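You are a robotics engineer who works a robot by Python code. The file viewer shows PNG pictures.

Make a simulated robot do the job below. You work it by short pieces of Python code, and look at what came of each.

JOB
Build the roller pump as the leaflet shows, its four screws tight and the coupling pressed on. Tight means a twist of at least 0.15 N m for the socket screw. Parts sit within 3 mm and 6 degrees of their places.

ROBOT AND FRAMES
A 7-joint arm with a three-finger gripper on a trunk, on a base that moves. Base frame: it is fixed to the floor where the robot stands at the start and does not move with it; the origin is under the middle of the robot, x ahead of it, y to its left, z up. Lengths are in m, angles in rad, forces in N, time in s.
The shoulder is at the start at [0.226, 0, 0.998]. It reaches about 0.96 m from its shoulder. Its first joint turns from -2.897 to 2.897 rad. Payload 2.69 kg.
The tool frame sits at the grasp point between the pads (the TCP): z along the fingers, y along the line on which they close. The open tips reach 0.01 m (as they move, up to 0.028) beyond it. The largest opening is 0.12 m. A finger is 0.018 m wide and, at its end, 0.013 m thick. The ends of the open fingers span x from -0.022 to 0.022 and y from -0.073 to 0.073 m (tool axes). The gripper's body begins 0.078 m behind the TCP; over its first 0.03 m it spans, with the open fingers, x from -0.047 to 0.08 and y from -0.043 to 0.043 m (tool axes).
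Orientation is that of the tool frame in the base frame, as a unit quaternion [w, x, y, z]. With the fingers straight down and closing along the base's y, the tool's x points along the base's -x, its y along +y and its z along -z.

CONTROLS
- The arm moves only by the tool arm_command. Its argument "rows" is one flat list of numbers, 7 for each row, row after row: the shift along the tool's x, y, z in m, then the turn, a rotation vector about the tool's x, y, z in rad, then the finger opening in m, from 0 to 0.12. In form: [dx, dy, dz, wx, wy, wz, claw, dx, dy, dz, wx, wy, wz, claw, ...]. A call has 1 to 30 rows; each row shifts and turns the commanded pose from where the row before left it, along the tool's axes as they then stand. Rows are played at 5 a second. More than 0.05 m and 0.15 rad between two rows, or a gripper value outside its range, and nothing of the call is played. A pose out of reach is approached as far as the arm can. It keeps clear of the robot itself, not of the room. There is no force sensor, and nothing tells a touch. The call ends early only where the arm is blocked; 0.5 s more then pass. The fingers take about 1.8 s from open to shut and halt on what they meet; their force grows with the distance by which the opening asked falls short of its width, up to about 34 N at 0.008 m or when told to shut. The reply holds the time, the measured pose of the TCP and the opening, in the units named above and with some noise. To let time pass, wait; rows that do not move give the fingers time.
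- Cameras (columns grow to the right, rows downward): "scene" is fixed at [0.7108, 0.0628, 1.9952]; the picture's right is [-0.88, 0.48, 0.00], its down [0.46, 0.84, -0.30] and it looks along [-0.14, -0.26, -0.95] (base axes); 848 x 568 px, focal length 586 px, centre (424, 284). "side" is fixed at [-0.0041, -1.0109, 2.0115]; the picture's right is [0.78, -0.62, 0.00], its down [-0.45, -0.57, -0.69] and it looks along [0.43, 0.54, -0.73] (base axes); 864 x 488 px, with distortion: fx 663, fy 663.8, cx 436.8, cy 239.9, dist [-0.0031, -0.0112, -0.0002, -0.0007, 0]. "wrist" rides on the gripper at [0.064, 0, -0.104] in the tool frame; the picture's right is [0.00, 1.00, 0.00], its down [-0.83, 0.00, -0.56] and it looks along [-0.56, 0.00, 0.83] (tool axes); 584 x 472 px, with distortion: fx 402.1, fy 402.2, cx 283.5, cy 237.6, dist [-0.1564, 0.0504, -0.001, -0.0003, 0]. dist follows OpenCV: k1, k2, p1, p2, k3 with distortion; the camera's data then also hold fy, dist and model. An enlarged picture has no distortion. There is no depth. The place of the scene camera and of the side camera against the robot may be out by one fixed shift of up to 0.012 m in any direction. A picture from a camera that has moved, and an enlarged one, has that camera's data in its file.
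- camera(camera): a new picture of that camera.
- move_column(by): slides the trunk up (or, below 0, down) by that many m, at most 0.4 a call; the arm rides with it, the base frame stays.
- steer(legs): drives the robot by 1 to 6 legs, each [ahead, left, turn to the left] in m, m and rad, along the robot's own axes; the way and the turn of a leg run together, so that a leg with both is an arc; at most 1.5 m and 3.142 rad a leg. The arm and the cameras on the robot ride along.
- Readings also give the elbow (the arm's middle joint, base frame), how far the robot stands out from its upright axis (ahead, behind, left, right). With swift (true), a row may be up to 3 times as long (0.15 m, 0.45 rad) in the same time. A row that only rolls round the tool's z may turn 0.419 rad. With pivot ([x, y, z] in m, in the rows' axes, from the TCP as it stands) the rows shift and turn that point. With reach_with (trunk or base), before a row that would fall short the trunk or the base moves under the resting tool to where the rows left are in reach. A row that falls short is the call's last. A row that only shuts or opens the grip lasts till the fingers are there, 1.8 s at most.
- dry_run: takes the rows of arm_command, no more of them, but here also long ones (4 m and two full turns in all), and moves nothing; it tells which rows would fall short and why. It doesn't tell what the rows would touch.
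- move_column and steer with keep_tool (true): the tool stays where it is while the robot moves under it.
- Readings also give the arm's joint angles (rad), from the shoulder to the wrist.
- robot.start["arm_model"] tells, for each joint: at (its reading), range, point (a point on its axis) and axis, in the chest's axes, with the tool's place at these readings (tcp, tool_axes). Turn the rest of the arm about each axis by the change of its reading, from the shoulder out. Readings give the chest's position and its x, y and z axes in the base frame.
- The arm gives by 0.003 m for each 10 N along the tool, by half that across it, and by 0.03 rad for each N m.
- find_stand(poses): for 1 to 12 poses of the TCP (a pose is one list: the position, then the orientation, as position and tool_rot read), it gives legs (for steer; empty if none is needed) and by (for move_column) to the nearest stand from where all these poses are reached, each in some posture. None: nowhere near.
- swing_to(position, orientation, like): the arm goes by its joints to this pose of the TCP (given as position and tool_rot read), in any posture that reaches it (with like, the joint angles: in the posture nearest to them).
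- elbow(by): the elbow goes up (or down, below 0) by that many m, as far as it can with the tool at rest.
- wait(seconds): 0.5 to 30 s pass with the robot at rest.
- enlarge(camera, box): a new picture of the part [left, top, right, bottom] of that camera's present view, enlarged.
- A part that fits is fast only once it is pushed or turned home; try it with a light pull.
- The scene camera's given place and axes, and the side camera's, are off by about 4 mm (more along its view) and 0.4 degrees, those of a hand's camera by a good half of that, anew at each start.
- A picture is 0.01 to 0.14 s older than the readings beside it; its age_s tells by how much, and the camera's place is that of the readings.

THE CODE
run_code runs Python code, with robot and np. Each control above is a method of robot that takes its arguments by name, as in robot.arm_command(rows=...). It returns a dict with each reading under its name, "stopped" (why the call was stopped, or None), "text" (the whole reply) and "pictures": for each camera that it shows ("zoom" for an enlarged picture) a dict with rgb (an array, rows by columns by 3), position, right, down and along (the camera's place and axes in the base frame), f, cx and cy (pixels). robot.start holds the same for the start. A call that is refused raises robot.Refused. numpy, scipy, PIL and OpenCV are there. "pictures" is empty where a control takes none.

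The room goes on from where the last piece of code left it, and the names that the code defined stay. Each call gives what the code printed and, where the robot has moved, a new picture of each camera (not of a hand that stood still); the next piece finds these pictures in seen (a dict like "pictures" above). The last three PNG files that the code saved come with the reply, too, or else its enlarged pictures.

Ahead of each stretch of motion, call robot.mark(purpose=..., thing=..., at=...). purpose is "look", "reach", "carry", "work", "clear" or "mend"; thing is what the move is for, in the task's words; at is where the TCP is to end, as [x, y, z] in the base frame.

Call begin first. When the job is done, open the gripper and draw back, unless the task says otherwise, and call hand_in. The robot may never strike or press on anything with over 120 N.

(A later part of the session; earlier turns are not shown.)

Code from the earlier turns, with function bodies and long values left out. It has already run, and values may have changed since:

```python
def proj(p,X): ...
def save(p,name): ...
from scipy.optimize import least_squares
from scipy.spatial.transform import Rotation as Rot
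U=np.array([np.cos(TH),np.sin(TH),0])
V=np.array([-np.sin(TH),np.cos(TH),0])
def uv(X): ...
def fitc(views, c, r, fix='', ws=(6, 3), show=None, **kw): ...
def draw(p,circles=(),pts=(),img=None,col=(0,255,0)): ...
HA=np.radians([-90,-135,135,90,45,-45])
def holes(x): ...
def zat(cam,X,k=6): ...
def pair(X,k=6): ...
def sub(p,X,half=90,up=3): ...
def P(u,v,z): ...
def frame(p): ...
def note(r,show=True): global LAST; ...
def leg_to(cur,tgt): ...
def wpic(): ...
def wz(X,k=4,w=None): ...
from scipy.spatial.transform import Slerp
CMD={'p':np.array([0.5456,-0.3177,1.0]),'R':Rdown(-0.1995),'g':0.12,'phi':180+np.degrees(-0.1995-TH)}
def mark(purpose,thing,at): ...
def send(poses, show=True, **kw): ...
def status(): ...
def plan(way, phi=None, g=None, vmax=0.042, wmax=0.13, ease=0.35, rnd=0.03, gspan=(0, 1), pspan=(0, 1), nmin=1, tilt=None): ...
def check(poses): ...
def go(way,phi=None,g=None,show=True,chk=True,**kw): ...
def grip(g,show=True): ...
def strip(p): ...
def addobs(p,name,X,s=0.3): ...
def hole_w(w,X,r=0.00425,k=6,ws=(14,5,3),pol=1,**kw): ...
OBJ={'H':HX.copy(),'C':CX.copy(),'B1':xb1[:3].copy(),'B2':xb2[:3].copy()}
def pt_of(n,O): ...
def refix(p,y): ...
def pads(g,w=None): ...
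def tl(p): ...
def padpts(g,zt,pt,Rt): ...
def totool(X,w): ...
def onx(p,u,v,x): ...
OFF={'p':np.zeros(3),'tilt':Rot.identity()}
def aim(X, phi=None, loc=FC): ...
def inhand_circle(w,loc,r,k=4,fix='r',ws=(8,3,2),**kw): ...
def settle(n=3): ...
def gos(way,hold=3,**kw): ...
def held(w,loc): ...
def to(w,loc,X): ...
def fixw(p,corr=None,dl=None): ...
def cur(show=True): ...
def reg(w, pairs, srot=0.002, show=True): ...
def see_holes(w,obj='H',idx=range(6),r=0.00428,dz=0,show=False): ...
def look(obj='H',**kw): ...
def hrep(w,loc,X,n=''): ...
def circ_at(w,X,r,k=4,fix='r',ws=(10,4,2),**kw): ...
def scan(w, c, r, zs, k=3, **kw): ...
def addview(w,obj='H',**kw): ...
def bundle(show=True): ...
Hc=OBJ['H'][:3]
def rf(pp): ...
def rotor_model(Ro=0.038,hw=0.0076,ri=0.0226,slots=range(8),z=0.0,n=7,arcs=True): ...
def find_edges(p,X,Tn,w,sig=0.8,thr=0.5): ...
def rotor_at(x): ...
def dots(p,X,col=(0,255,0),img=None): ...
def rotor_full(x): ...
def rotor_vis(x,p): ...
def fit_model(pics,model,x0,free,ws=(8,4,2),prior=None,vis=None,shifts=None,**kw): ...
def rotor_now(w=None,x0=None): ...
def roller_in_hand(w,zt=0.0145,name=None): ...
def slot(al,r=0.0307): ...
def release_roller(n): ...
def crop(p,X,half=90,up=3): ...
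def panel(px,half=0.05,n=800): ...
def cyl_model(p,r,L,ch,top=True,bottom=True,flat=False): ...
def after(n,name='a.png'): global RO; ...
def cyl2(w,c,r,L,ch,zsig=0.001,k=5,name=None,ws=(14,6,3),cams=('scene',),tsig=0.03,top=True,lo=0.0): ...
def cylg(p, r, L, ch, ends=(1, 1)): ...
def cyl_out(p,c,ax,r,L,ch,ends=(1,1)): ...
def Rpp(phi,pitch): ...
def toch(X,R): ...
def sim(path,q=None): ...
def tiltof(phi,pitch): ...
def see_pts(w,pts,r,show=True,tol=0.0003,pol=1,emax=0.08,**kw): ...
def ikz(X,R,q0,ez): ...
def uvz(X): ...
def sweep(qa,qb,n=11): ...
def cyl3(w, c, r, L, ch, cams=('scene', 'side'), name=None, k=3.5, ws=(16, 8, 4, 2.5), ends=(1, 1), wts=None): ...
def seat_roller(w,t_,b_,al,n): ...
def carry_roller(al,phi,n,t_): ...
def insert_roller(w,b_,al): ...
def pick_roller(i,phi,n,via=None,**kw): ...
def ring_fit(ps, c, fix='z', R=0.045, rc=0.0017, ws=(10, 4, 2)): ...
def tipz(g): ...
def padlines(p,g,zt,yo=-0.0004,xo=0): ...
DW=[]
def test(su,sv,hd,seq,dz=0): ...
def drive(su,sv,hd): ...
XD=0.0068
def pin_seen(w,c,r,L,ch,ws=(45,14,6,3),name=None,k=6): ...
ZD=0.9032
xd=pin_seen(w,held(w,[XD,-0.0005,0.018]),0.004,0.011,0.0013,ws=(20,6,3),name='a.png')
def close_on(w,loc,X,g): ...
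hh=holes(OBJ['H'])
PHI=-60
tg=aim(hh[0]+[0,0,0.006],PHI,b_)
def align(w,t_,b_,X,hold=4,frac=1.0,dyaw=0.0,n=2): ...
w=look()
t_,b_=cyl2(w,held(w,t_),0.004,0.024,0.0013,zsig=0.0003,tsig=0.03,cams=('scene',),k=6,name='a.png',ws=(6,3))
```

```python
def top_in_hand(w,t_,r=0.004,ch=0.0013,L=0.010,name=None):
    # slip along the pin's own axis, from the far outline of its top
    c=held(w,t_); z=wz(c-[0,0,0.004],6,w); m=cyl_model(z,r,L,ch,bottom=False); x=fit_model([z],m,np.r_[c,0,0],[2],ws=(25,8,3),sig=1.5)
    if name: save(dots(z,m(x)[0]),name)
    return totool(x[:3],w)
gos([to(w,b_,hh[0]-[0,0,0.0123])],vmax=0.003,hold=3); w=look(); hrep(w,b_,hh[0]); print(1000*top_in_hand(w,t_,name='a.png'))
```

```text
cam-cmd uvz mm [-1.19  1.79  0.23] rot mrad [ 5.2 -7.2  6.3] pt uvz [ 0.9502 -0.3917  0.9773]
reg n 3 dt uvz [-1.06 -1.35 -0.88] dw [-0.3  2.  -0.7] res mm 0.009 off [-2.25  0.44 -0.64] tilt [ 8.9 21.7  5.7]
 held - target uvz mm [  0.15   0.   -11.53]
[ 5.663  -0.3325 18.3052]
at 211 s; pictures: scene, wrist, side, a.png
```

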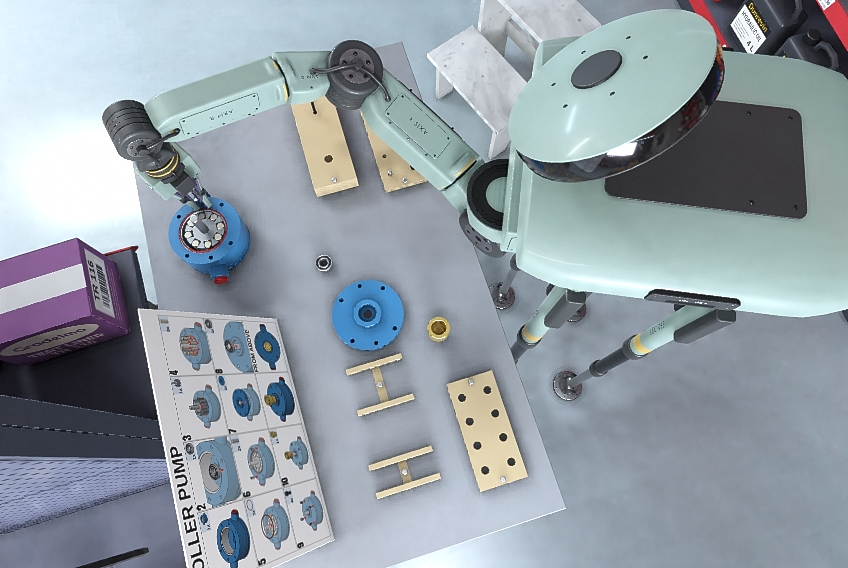

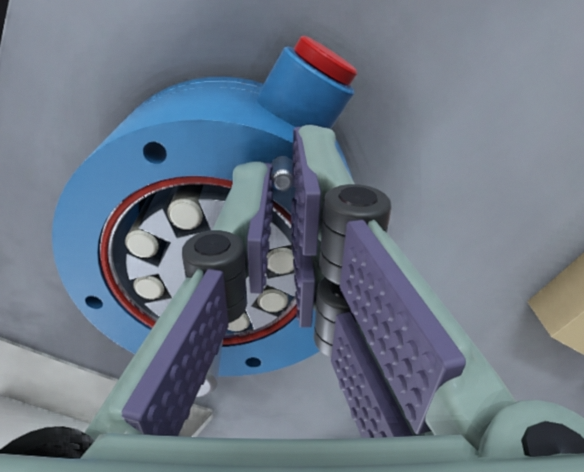

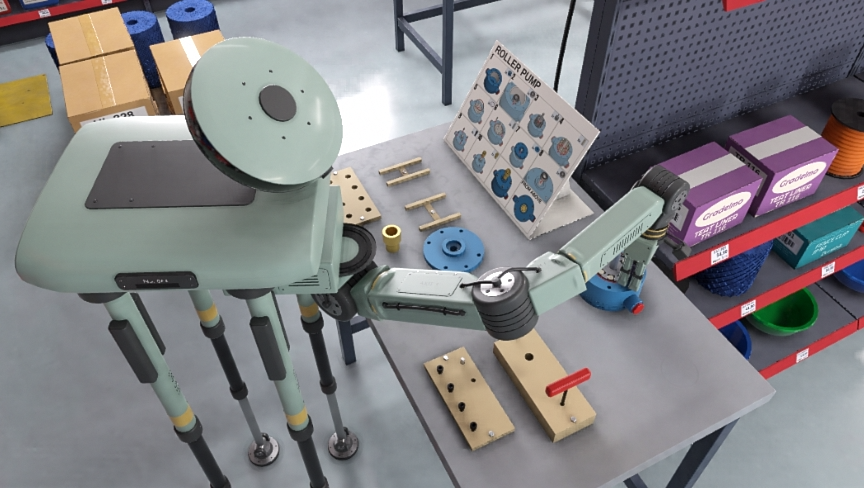

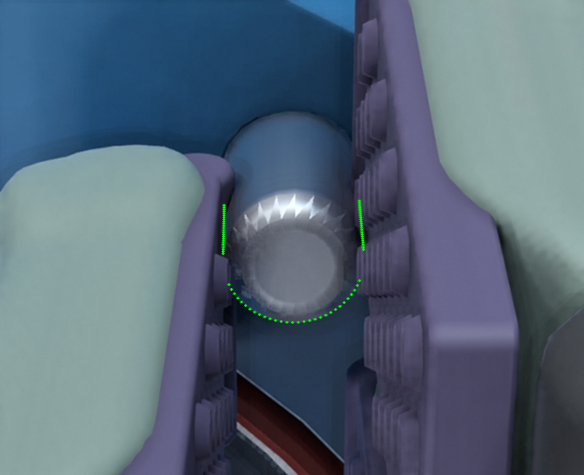

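```python
mark('work','dowel pin 1',CMD['p']-[0,0,0.002])
gos([CMD['p']-[0,0,0.002]],nmin=2,hold=2); w=look(); hrep(w,b_,hh[0]); print(1000*top_in_hand(w,t_))
mark('clear','dowel pin 1',[*CMD['p'][:2],1.03])
send([(CMD['p']+[0,0,0.001],CMD['R'],CMD['g'])],False); grip(0.016,False); go([[*CMD['p'][:2],1.035]],vmax=0.03,g=0.02,tilt=Rot.identity(),pspan=(0.4,1))
def pin_top(X,r=0.004,ch=0.0013,L=0.011,name=None,cams=('scene','side')):
    ps=[sub(zat(cn,X),X-[0,0,0.005],50,4) for cn in cams]; best=None
    for dz in (-0.002,0,0.002):
        x=np.r_[X+[0,0,dz],0,0]
        for w_ in (8,5,3):
            ms=[cyl_model(p,r,L,ch,bottom=False) for p in ps]; E=[find_edges(p,*m(x),w_,sig=1.5,thr=0.25) for p,m in zip(ps,ms)]
            f=lambda y: np.r_[np.concatenate([np.sum((proj(p,m(np.r_[y,0,0])[0])-e)*n,1)[ok] for p,m,(e,n,ok) in zip(ps,ms,E)]),(y[:2]-X[:2])/0.0001]
            s=least_squares(f,x[:3],loss='cauchy',f_scale=1,x_scale=1e-3); x[:3]=s.x
        sc=(np.abs(s.fun)<1.5).sum()
        if best is None or sc>best[0]: best=(sc,x.copy())
    x=best[1]; print('top over rim',np.round(1000*(x[2]-Hc[2]),2),'off',np.round(1000*uv(x[:3]-X),2),best[0])
    if name: save(np.hstack([dots(p,cyl_model(p,r,L,ch,bottom=False)(x)[0]) for p in ps]),name)
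    return x[:3]
pin_top(hh[0]+[0,0,0.012],name='a.png');
```

```text
cam-cmd uvz mm [-1.17  2.44  0.67] rot mrad [ 2.6 -7.7  5.6] pt uvz [ 0.9502 -0.3911  0.9757]
reg n 3 dt uvz [-1.12 -1.88 -0.03] dw [ 0.4  1.  -0. ] res mm 0.008 off [-2.3   0.57  0.64] tilt [ 7.  20.1  5.6]
 held - target uvz mm [  0.17   0.05 -12.23]
[ 5.6632 -0.3327 18.3186]
t 214.2 uvz [ 0.9507 -0.3927  1.0351] err uvz mm [-0.7  0.9  0.1] rot mrad [ 1.  -2.6 -0.3] g 0.0196 elbow [ 0.606 -0.424  1.166] q [0.611, 2.046, -1.485, 1.164, -1.157, 1.822, 1.234] trunk 0.037 None
top over rim 12.11 off [-0.08 -0.  ] 142
at 214 s; pictures: scene, wrist, side, a.png
```

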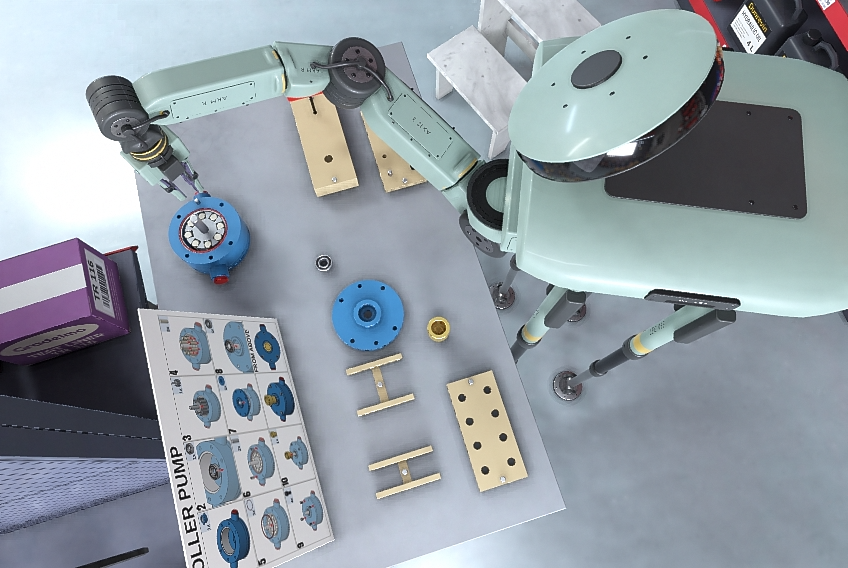

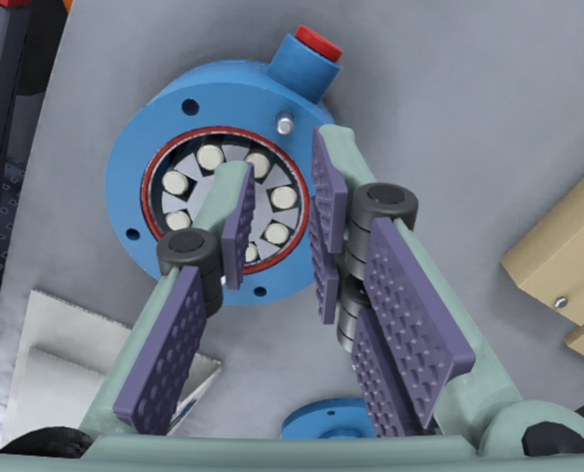

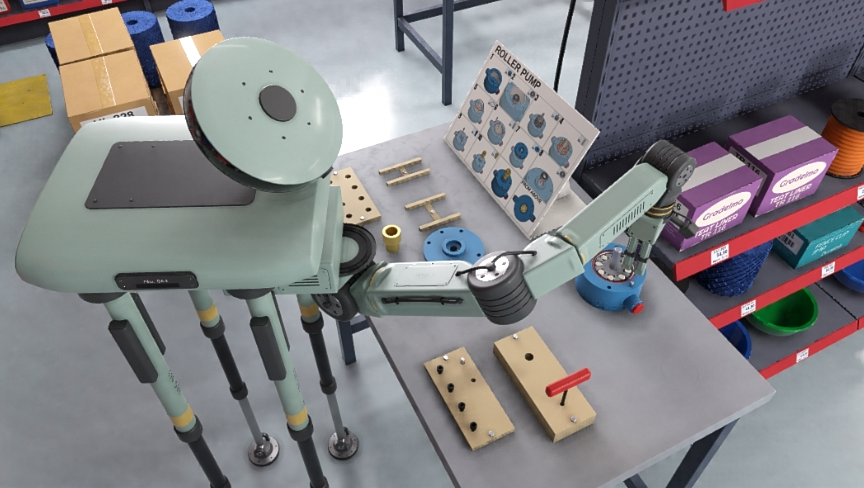

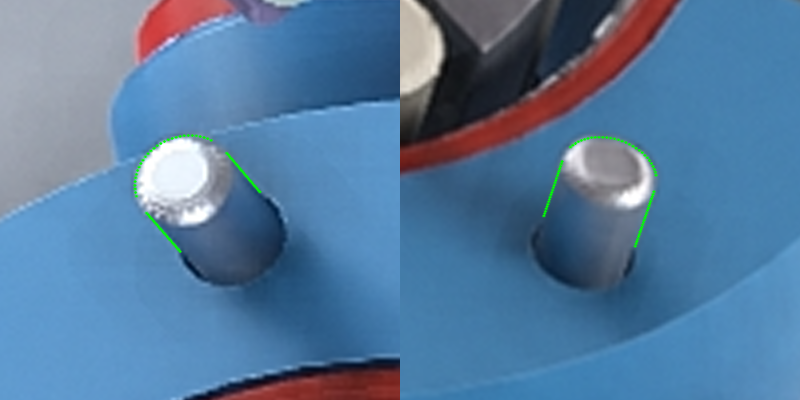

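```python
OFF['p']=-0.003*U+0.0012*V+np.array([0,0,-0.0015])
c=np.r_[DW[1][:2],ZD]; tg=aim(c+[0,0,0.0284+0.001],0,[XD,-0.0005,0]); mark('reach','dowel pin 2',tg-[0,0,0.0115])
w=gos([P(0.72,-0.38,1.025),[*tg[:2],0.99],tg],phi=0,g=0.02,rnd=[0.1,0.04],hold=4,show=True,pspan=(0,0.6))
c1=held(w,[0,0,0]); c=np.r_[c[:2],CMD['p'][2]-0.0015-0.0294+(w['pt'][2]-CMD['p'][2]+0.0015)]
xd=pin_seen(w,c,0.004,0.013,0.0013,name='a.png')
# depth from the empty hole beside it
z=wz(xd-0.045*V-[0,0,0.012],6,w); xh=fitc([z],xd-0.045*V-[0,0,0.012],0.0046,fix='z',ws=(30,10,4),pol=1,sig=1.5); print('hole',1000*uv(xh[:3]-xd),xh[3],fitc.err); save(draw(z,[xh]),'b.png')
sc=0.045/np.linalg.norm((xh[:3]-xd)[:2]); xdc=w['position']+(xd-w['position'])*sc; print(sc,1000*totool(xdc,w))
```

```text
t 218.5 uvz [ 0.5641 -0.3707  0.9338] err uvz mm [-0.5  1.6 -0.3] rot mrad [-2.  -0.2  0.4] g 0.0196 elbow [ 0.22  -0.455  1.096] q [1.819, 1.796, -1.014, 2.468, -0.991, 1.717, 0.319] trunk 0.037 None
cam-cmd uvz mm [-0.81  1.91 -1.44] rot mrad [0.3 0.9 5.1] pt uvz [ 0.5638 -0.3703  0.9327]
seen in tool [ 6.72 -0.52 29.39] shift [2.08 0.77] 0.27 55
hole [ -0.3882 -44.8044] 0.00454964341780402 0.018532370275436538
1.0043276998037312 [ 6.4746 -0.5205 29.9707]
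at 219 s; pictures: scene, wrist, side, a.png, b.png
```

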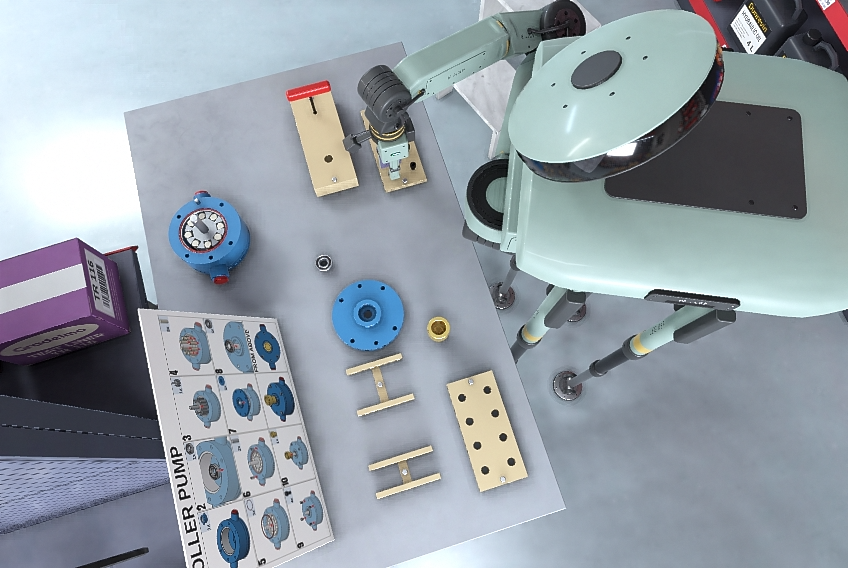

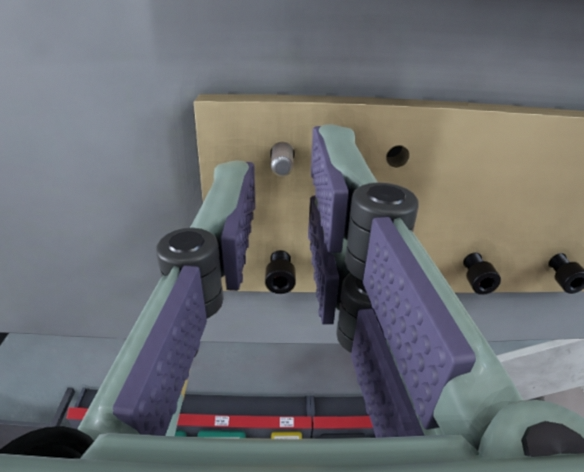

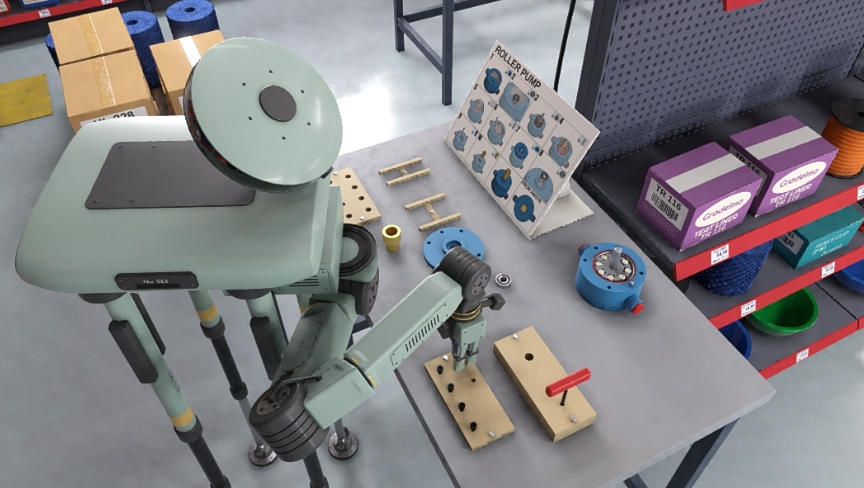

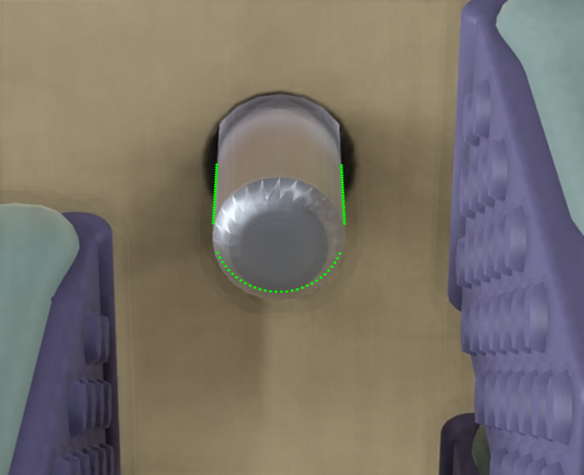

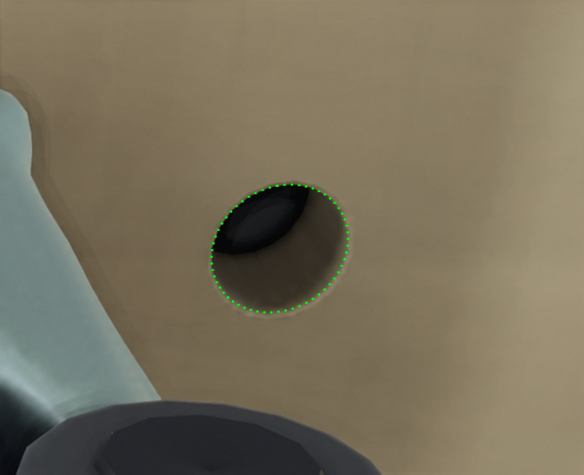

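```python
w=gos([to(w,[XD+0.0003,-0.0005,0.0180],xdc)],g=0.015,vmax=0.006,hold=3)
xd=pin_seen(w,held(w,[XD,-0.0005,0.018]),0.004,0.011,0.0013,ws=(20,6,3),name='a.png')
l=totool(xd,w); assert abs(l[0]-0.0066)<0.0012 and abs(l[1]+0.0005)<0.0012
close_on(w,[(l[0]+0.0067)/2,-0.0005,0.018],xd,0.001)
mark('carry','dowel pin 2',hh[3]+[0,0,0.03])
w=gos([CMD['p']+[0,0,0.018]],vmax=0.006,hold=1,show=True); assert LAST['grip_width']>0.0068
t_,b_=cyl2(w,held(w,[0.0063,-0.0005,0.018]),0.004,0.024,0.0013,zsig=0.0002,tsig=0.03,cams=(),k=6,name='b.png')
OFF['p']=-0.0005*U+0.001*V+np.array([0,0,-0.0015]); PHI=135
tg=aim(hh[3]+[0,0,0.005],PHI,b_)
w=gos([CMD['p']+[0.005,0,0.07],P(0.78,-0.31,1.025),[*tg[:2],1.02],tg],phi=PHI,rnd=[0.05,0.1,0.025],pspan=(0.05,0.9),wmax=0.14,vmax=0.038,hold=5,show=True); w=look(show=True)
t_,b_=cyl2(w,held(w,t_),0.004,0.024,0.0013,zsig=0.0005,tsig=0.03,cams=('scene','side'),k=6,name='c.png'); hrep(w,b_,hh[3]); print('axis',1000*uv((held(w,t_)-held(w,b_))/0.024))
```

```text
cam-cmd uvz mm [-1.56  0.19 -1.75] rot mrad [-0.2  2.7  4.8] pt uvz [ 0.5624 -0.3721  0.9204]
seen in tool [ 5.71 -0.77 18.  ] shift [-1.09  0.27] 0.56 54
grip 0.0081
t 222.7 uvz [ 0.5624 -0.3705  0.94  ] err uvz mm [-1.1  1.4 -0.1] rot mrad [-2.  -0.2  0.4] g 0.0081 elbow [ 0.217 -0.453  1.099] q [1.819, 1.801, -0.997, 2.459, -0.976, 1.728, 0.318] trunk 0.037 None
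cam-cmd uvz mm [-1.43  1.25 -1.43] rot mrad [0.4 4.7 5.1] pt uvz [ 0.562  -0.3707  0.9387]
top [ 6.19 -0.38 18.92] bottom [ 7.   -0.57 42.9 ] med 0.4 n 74
t 228.4 uvz [ 0.9565 -0.2825  0.9949] err uvz mm [-1.1  0.7 -0. ] rot mrad [ 0.   0.  -1.1] g 0.0081 elbow [ 0.644 -0.421  1.112] q [0.501, 1.866, -1.302, 1.382, -1.319, 1.88, -1.833] trunk 0.037 None
cam-cmd uvz mm [-0.64  0.44 -0.9 ] rot mrad [-1.8 -1.5  1.6] pt uvz [ 0.957  -0.2827  0.994 ]
H 0 [-0.03  0.01] r 4.43 err 0.063 49 False
H 1 [-0.05  0.06] r 4.28 err 0.041 72 True
H 2 [0.03 0.13] r 4.3 err 0.027 72 True
H 3 [-0.02  0.14] r 4.19 err 0.05 46 False
H 4 [1.04 1.68] r 3.97 err 0.11 30 False
H 5 [0.79 0.9 ] r 3.94 err 0.064 23 False
reg n 2 dt uvz [-0.03 -0.15 -0.13] dw [ 0.  -0.   0.8] res mm 0.002 off [-0.67  0.29 -1.03] tilt [-1.8 -1.5  2.4]
top [ 7.65 -0.39 17.17] bottom [ 7.57 -0.44 41.17] med 0.71 n 130
 held - target uvz mm [-0.44 -0.3   7.19]
axis [-2.3521  5.5105]
at 228 s; pictures: scene, wrist, side, a.png, b.png, c.png
```

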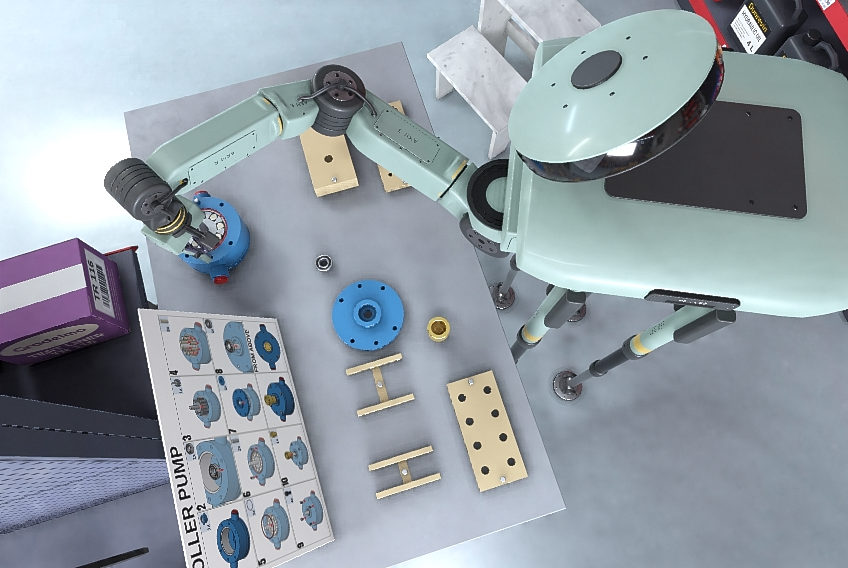

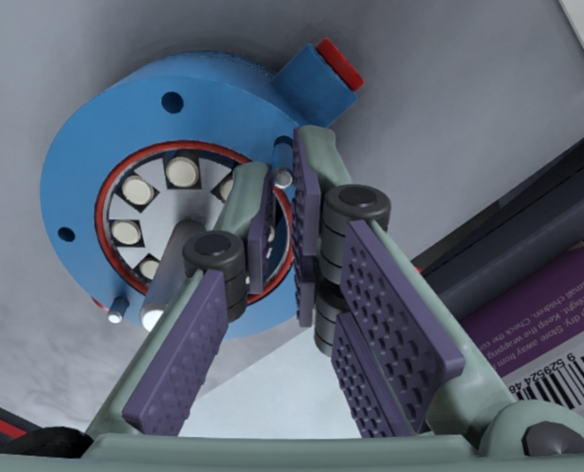

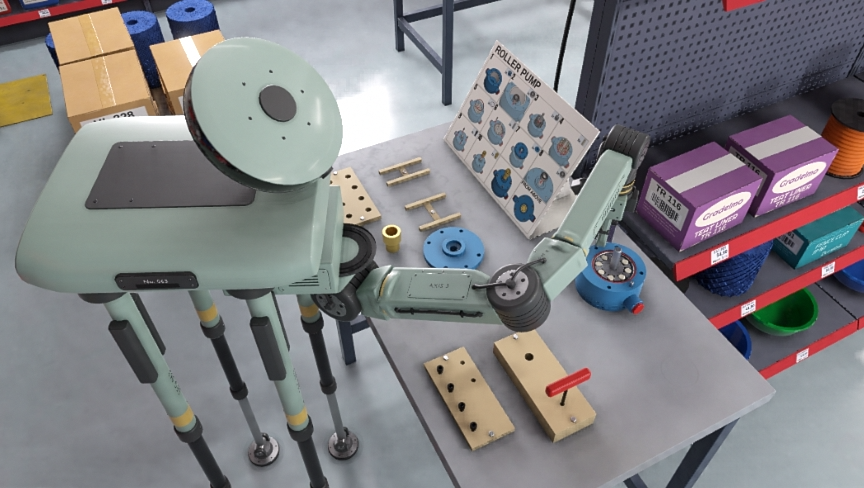

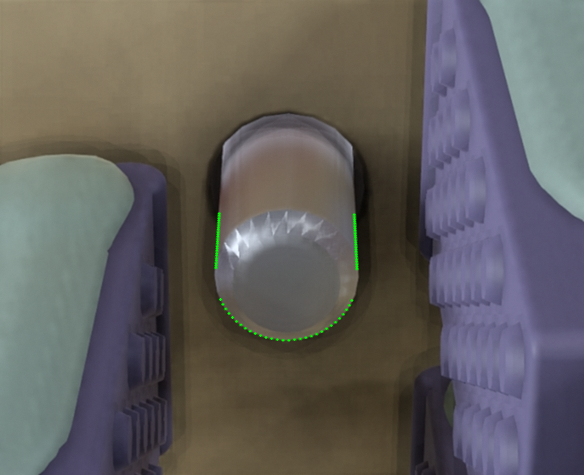

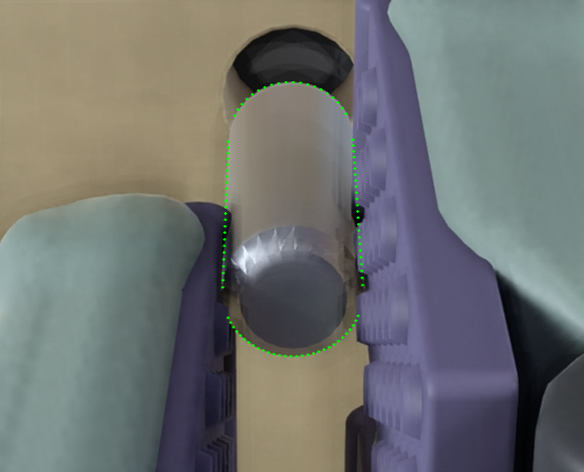

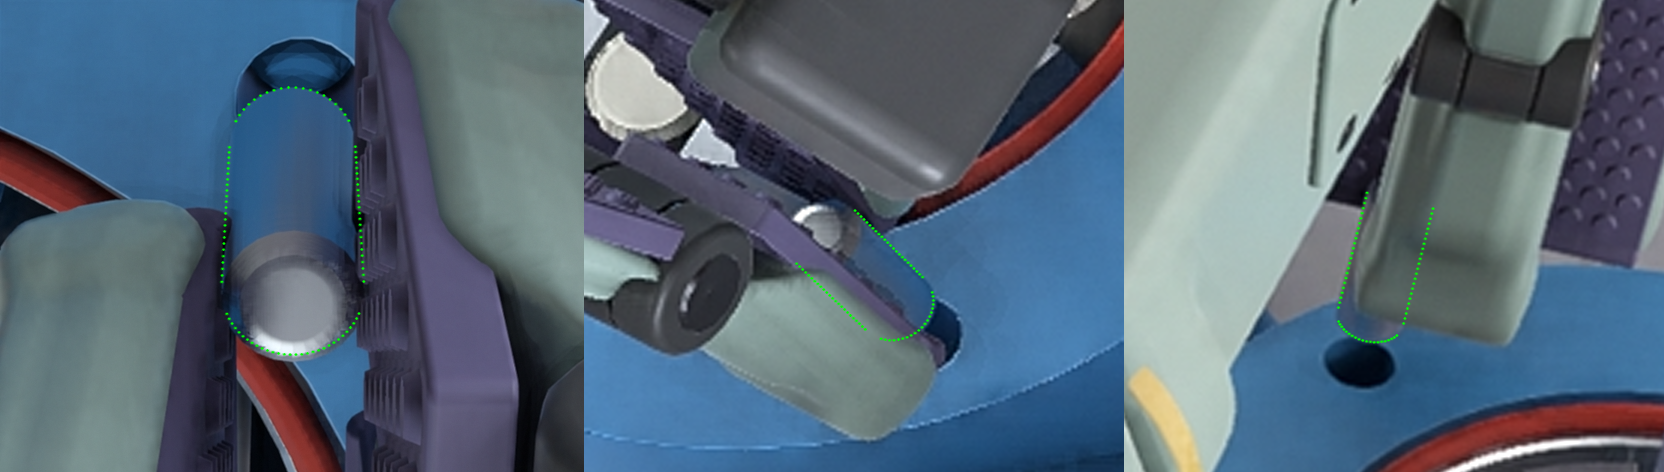

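```python
t1=to(w,b_,hh[3]+[0,0,0.0015]); t2=to(w,b_,hh[3]-[0,0,0.0135])
t0=top_in_hand(w,t_)
gos([t1,t2],vmax=0.003,rnd=0.0005,hold=3); w=look(); hrep(w,b_,hh[3]); print(1000*t0,1000*top_in_hand(w,t_,name='a.png'))
```

```text
cam-cmd uvz mm [-1.5  -0.03  0.98] rot mrad [-0.9 -4.4  4.1] pt uvz [ 0.9566 -0.2829  0.9752]
reg n 2 dt uvz [ 0.6   0.44 -0.56] dw [ 0.1 -0.  -1.4] res mm 0.004 off [-0.9   0.41  0.43] tilt [-0.8 -4.5  2.7]
 held - target uvz mm [ -0.1    0.16 -12.06]
[ 7.6515 -0.3895 17.1148] [ 7.6484 -0.3873 16.3059]
at 231 s; pictures: scene, wrist, side, a.png
```

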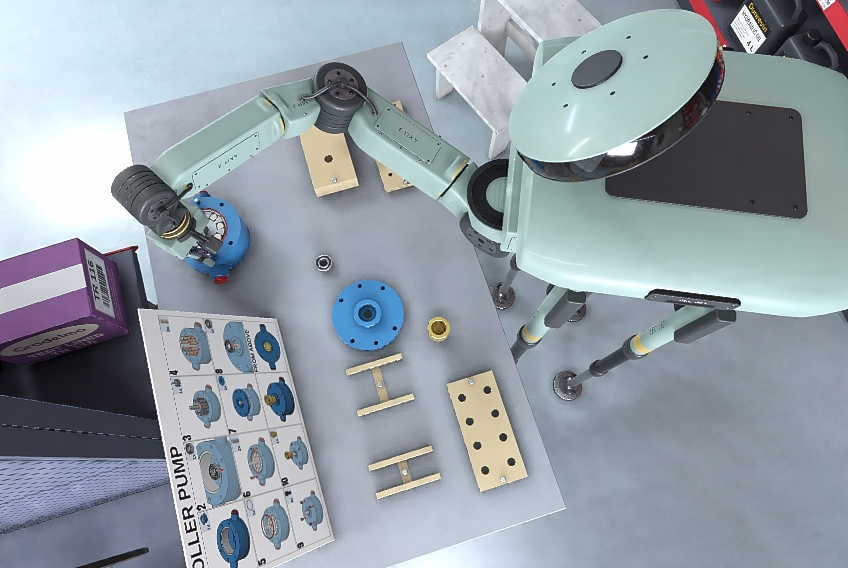

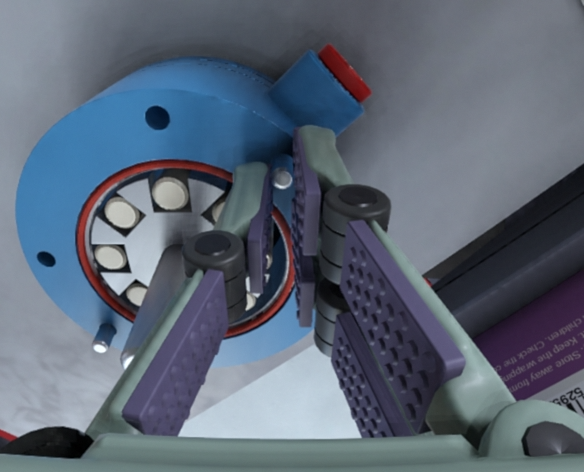

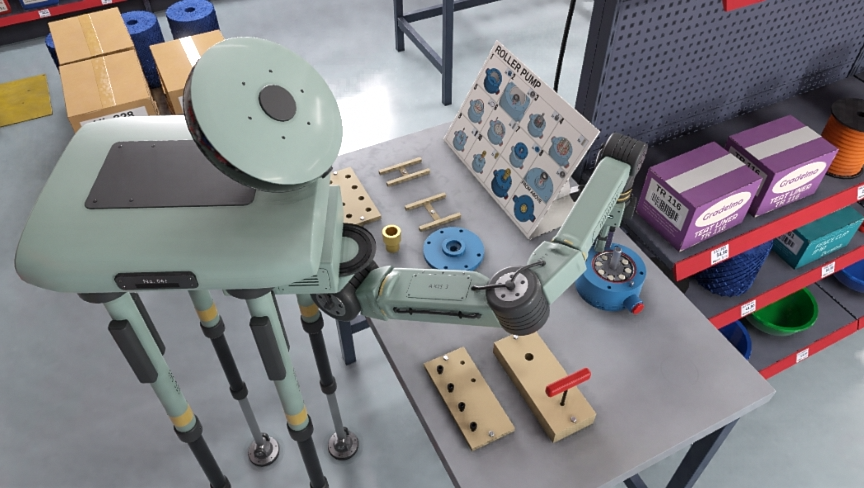

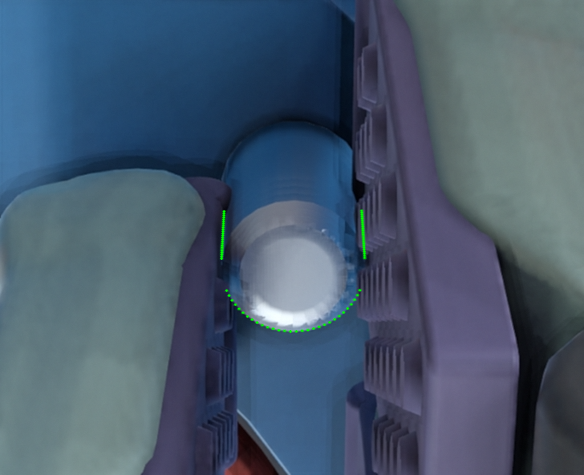

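```python
mark('clear','dowel pin 2',[*CMD['p'][:2],1.03])
send([(CMD['p']+[0,0,0.0008],CMD['R'],CMD['g'])],False); grip(0.016,False); go([[*CMD['p'][:2],1.03]],vmax=0.03,g=0.02,show=False)
Cc=OBJ['C'][:3]; OFF['p']=np.array([-0.001,0.0005,-0.001]); FC=np.array([0.0002,-0.0004,0])
def tipz(g): return float(np.interp(g,[0,0.028,0.04,0.054,0.066,0.08,0.093,0.12],[0.027,0.0284,0.0281,0.027,0.0255,0.023,0.01975,0.01]))
tg=aim(Cc+[0,0,tipz(0.054)+0.0012+0.010],90); mark('reach','cover',tg-[0,0,0.010])
w=gos([[*tg[:2],1.0],tg],phi=90,g=0.068,rnd=0.05,hold=4,show=True,pspan=(0,0.8))
pin_top(hh[3]+[0,0,0.012],name='a.png')
CR=[0.00425,0.00455,0.00455,0.00425,0.00455,0.00455]
w=look('C',r=CR,show=True); print(1000*totool(Cc,w))
```

```text
t 236.3 uvz [ 0.6976 -0.0932  0.931 ] err uvz mm [-1.3  1.9  0.2] rot mrad [ 3.1 -2.5  1. ] g 0.0684 elbow [ 0.604 -0.445  1.138] q [0.628, 1.922, -1.133, 2.37, -1.018, 1.599, -0.18] trunk 0.037 None
cam-cmd uvz mm [-1.21  0.61 -1.08] rot mrad [ 1.7 -1.   5.9] pt uvz [ 0.6977 -0.0944  0.9297]
top over rim 12.31 off [-0.24  0.26] 123
C 0 [-0.27  0.42] r 4.28 err 0.034 72 True
C 1 [-0.1   0.47] r 4.53 err 0.033 72 True
C 2 [-0.15  0.08] r 4.55 err 0.013 72 True
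C 4 [-0.4  0.1] r 4.58 err 0.04 72 True
C 5 [-0.52  0.37] r 4.49 err 0.021 56 True
reg n 5 dt uvz [0.33 0.01 0.49] dw [-0.7  0.9  0. ] res mm 0.092 off [-0.88  0.61 -0.59] tilt [ 1.  -0.1  6. ]
[ 0.2419 -0.5999 38.6058]
at 236 s; pictures: scene, wrist, side, a.png
```

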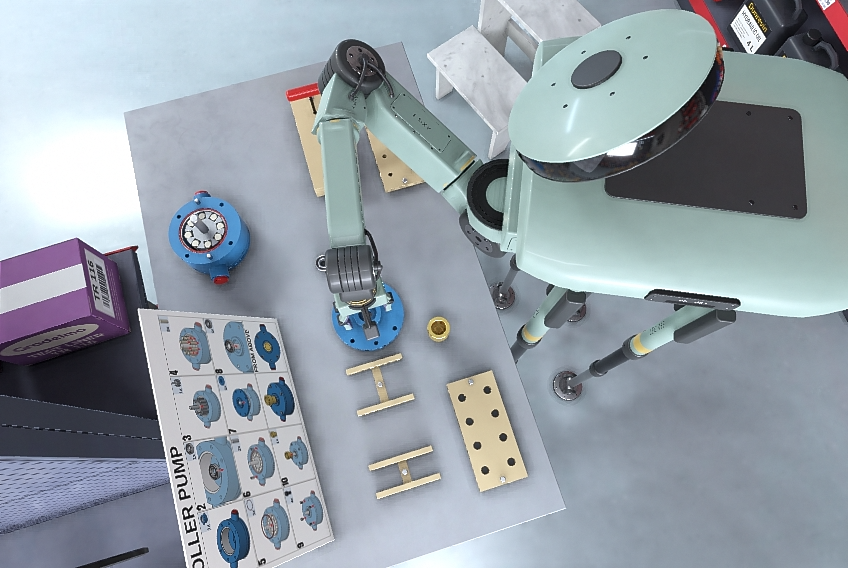

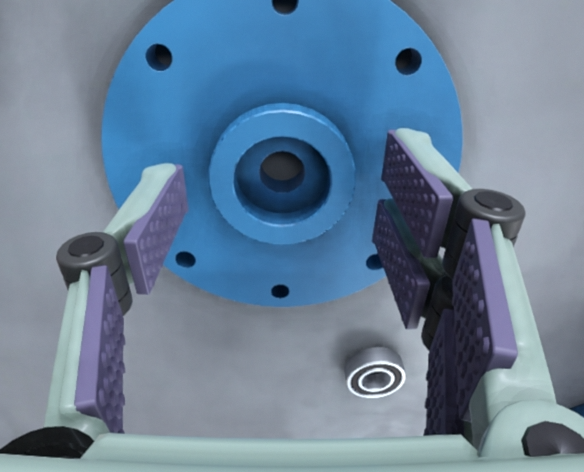

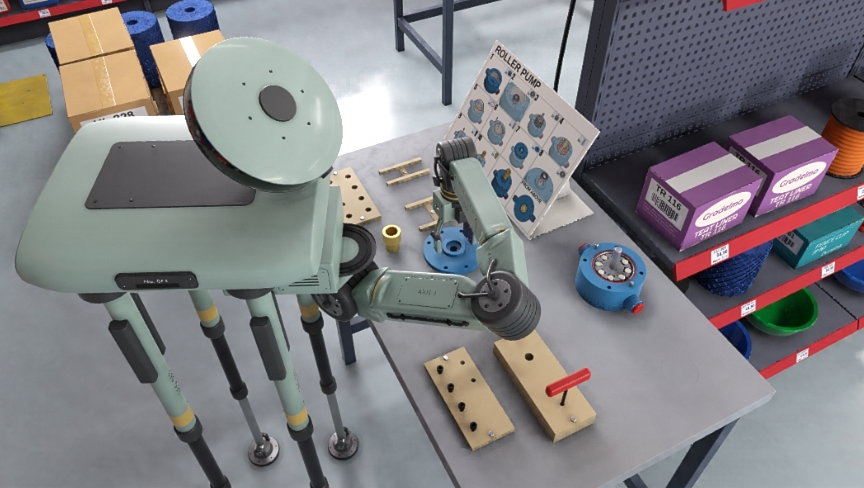

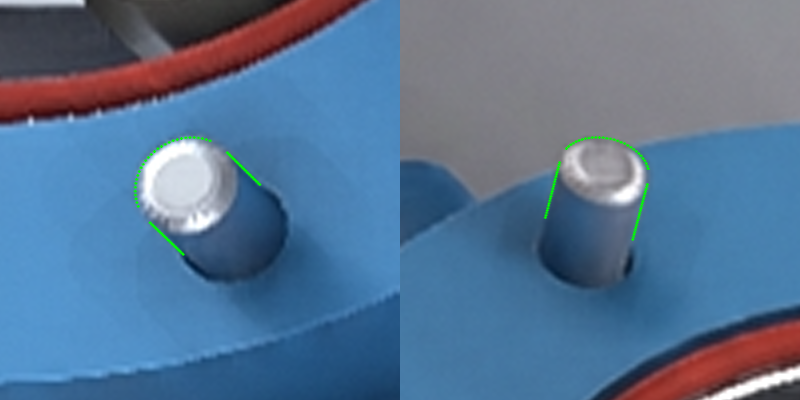

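```python
def cover_pose(obs,x0,pri=None):
    # obs: (picture, pixel, hole index); x: centre, yaw, tilt x, tilt y
    def pts(x): return x[:3]+(Rot.from_rotvec([x[4],x[5],0])*Rot.from_euler('z',x[3])).apply(0.06*np.stack([np.cos(HA),np.sin(HA),0*HA],1))
    def res(x):
        Pp=pts(x); r=[(proj(p,Pp[i])[0]-px)*np.linalg.norm(Pp[i]-p['position'])/p['f']/0.00004 for p,px,i in obs]
        return np.r_[np.concatenate(r),(x-x0)/(np.array([0.01,0.01,0.01,0.1,0.1,0.1]) if pri is None else pri)]
    s=least_squares(res,x0,loss='soft_l1',f_scale=1.5,x_scale=1e-3); cover_pose.err=np.abs(s.fun[:-6]).max()*0.04; return s.x
def cover_obs_w(w,x):
    OBJ['K']=np.array(x[:4]); out=[]
    for i in range(6):
        for z,px,X in see_holes(w,'K',idx=[i],r=CR): out.append((z,px,i))
    del OBJ['K']; return out
def cover_obs_f(x,cams=('scene','side')):
    out=[]
    for cn in cams:
        p=zat(cn,x[:3])
        for i,X in enumerate(holes(x)):
            try: y=fitc([p],X,CR[i],fix='zr',ws=(8,4),pol=1,n=40); y=fitc([p],y[:3],CR[i],fix='z',ws=(3,2),pol=1,n=40)
            except Exception: continue
            if fitc.err<0.07 and abs(y[3]-CR[i])<0.0002 and len(fitc.E[0])>33: out.append((p,proj(p,y[:3])[0],i))
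    return out
gos([to(w,[0.0002,-0.0004,0.0280],Cc)],g=0.063,vmax=0.005,hold=1); grip(0.040)
mark('carry','cover',Hc+[0,0,0.012+0.028])
w=gos([CMD['p']+[0,0,0.016]],vmax=0.005,hold=2,show=True)
x0=np.r_[held(w,[0.0002,-0.0004,0.0283]),OBJ['C'][3],0,0]; ob=cover_obs_w(w,x0); xk=cover_pose(ob,x0); print(len(ob),cover_pose.err,1000*totool(xk[:3],w),1000*uv(np.r_[xk[4:6],0]),xk[3])
```

```text
cam-cmd uvz mm [-0.83  0.31 -0.62] rot mrad [ 0.8 -0.1  6.4] pt uvz [ 0.6979 -0.0947  0.9195]
t 238.4 uvz [ 0.6984 -0.094   0.9197] err uvz mm [-0.3  1.  -0.5] rot mrad [2.8 0.3 1. ] g 0.0538 elbow [ 0.608 -0.443  1.132] q [0.627, 1.911, -1.161, 2.388, -1.044, 1.581, -0.176] trunk 0.037 None
t 239.9 uvz [ 0.6991 -0.0925  0.9347] err uvz mm [ 0.4  2.5 -1.5] rot mrad [2.8 0.3 1. ] g 0.0532 elbow [ 0.605 -0.443  1.14 ] q [0.628, 1.925, -1.122, 2.363, -1.007, 1.606, -0.183] trunk 0.037 None
cam-cmd uvz mm [-0.02  1.42 -1.39] rot mrad [1.8 0.5 5.8] pt uvz [ 0.6987 -0.0936  0.9348]
3 0.00013875549760939768 [ 0.5916 -0.1482 27.3134] [1.0268 2.0111] -0.20982780001797482
at 240 s; pictures: scene, wrist, side, 1025_zoom.png, 1026_zoom.png, 1027_zoom.png
```

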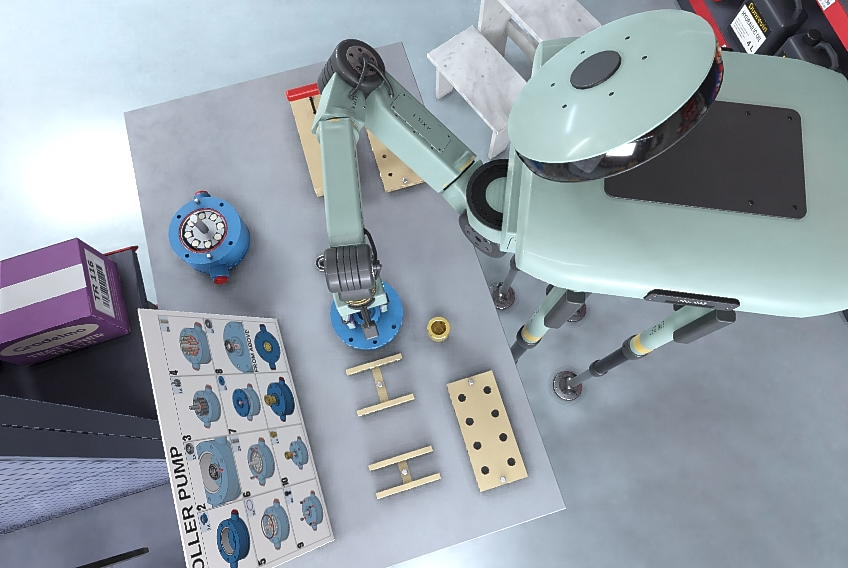

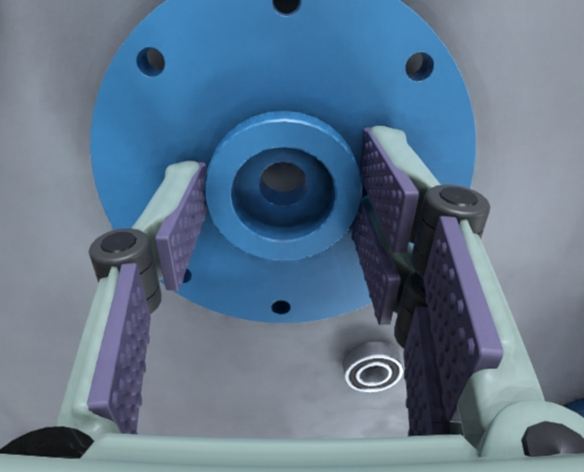

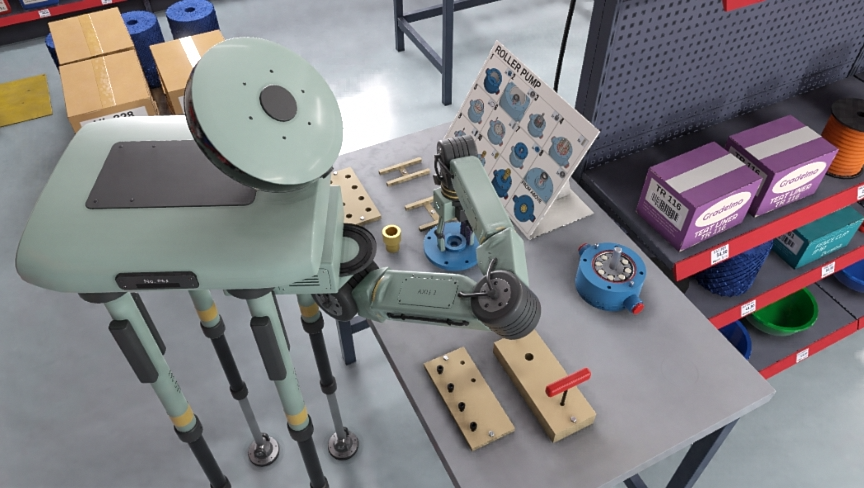

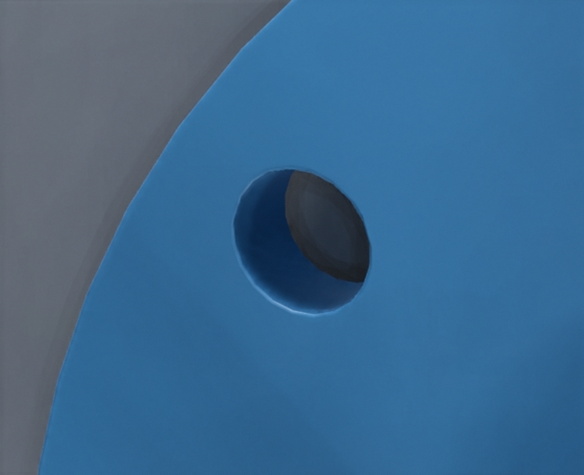

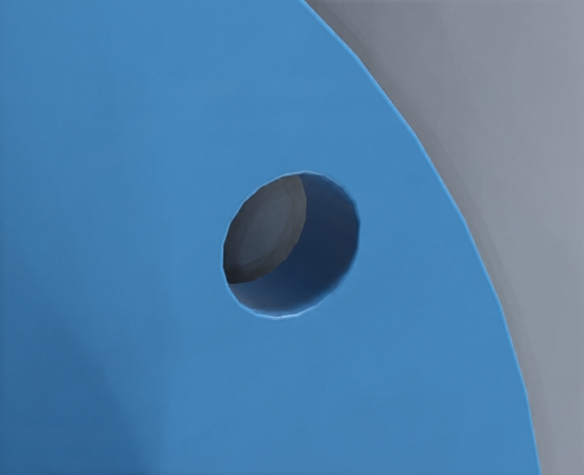

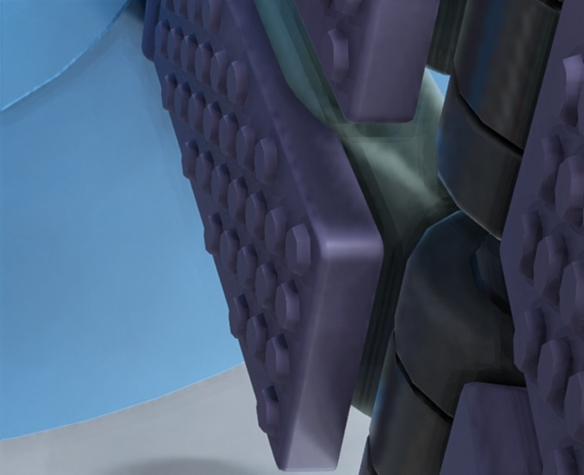

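```python
KL=totool(xk[:3],w); OFF['p']=np.array([-0.0008,0.0005,-0.0015]); PHI=90+np.degrees(OBJ['H'][3]-xk[3])
tg=aim([*Hc[:2],Hc[2]+0.0545+0.007+0.012],PHI,KL)
w=gos([P(0.71,-0.12,1.0),P(0.80,-0.28,tg[2]+0.004),tg],phi=PHI,rnd=[0.05,0.1],vmax=0.03,hold=4,show=True)
def cover_now(name=None):
    global KL
    w=cur(False); x0=np.r_[held(w,KL),OBJ['H'][3],0,0]; ow=cover_obs_w(w,x0); xw_=cover_pose(ow,x0); KL2=totool(xw_[:3],w)
    of=cover_obs_f(xw_); xf=cover_pose(of,xw_,pri=np.array([0.003,0.003,0.001,0.05,0.002,0.002]))
    print('in hand',np.round(1000*KL2,2),len(ow),'| fixed cams',[(p['cam'],i) for p,_,i in of],'err',round(cover_pose.err,3))
    print('cover - housing uv',np.round(1000*uv(xf[:3]-Hc),2),'gap',round(1000*(xf[2]-0.012-Hc[2]),2),'yaw mrad',round(1000*(xf[3]-OBJ['H'][3]),1),'tilt',np.round(1000*uv(np.r_[xf[4:6],0]),1),'| wrist says',np.round(1000*uv(xw_[:3]-Hc),2),round(1000*(xw_[2]-0.012-Hc[2]),2),round(1000*(xw_[3]-OBJ['H'][3]),1))
    if name: save(np.hstack([draw(sub(p,xf[:3],240,1.25),[[*X,0.0044] for X in holes(xf)]) for p in pair(xf[:3])]),name)
    return w,xf
w,xf=cover_now('a.png'); RO_=None
```

```text
t 244.9 uvz [ 0.9515 -0.3387  1.0489] err uvz mm [-1.3 -0.2  1. ] rot mrad [ 7.2 -0.7 -1.6] g 0.0532 elbow [ 0.626 -0.426  1.144] q [0.545, 1.96, -1.304, 1.227, -1.267, 1.932, -1.225] trunk 0.037 None
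cam-cmd uvz mm [-2.52 -1.13 -1.9 ] rot mrad [ 2.2 -2.3  3.5] pt uvz [ 0.9503 -0.3396  1.046 ]
in hand [ 0.61 -0.27 27.36] 3 | fixed cams [('scene', 1), ('scene', 2), ('scene', 4), ('side', 0), ('side', 1), ('side', 4)] err 0.042
cover - housing uv [-0.32 -0.36] gap 61.02 yaw mrad -1.3 tilt [ 0.6 -1.8] | wrist says [-1.7  -1.38] 61.06 -0.1
at 245 s; pictures: scene, wrist, side, a.png
```

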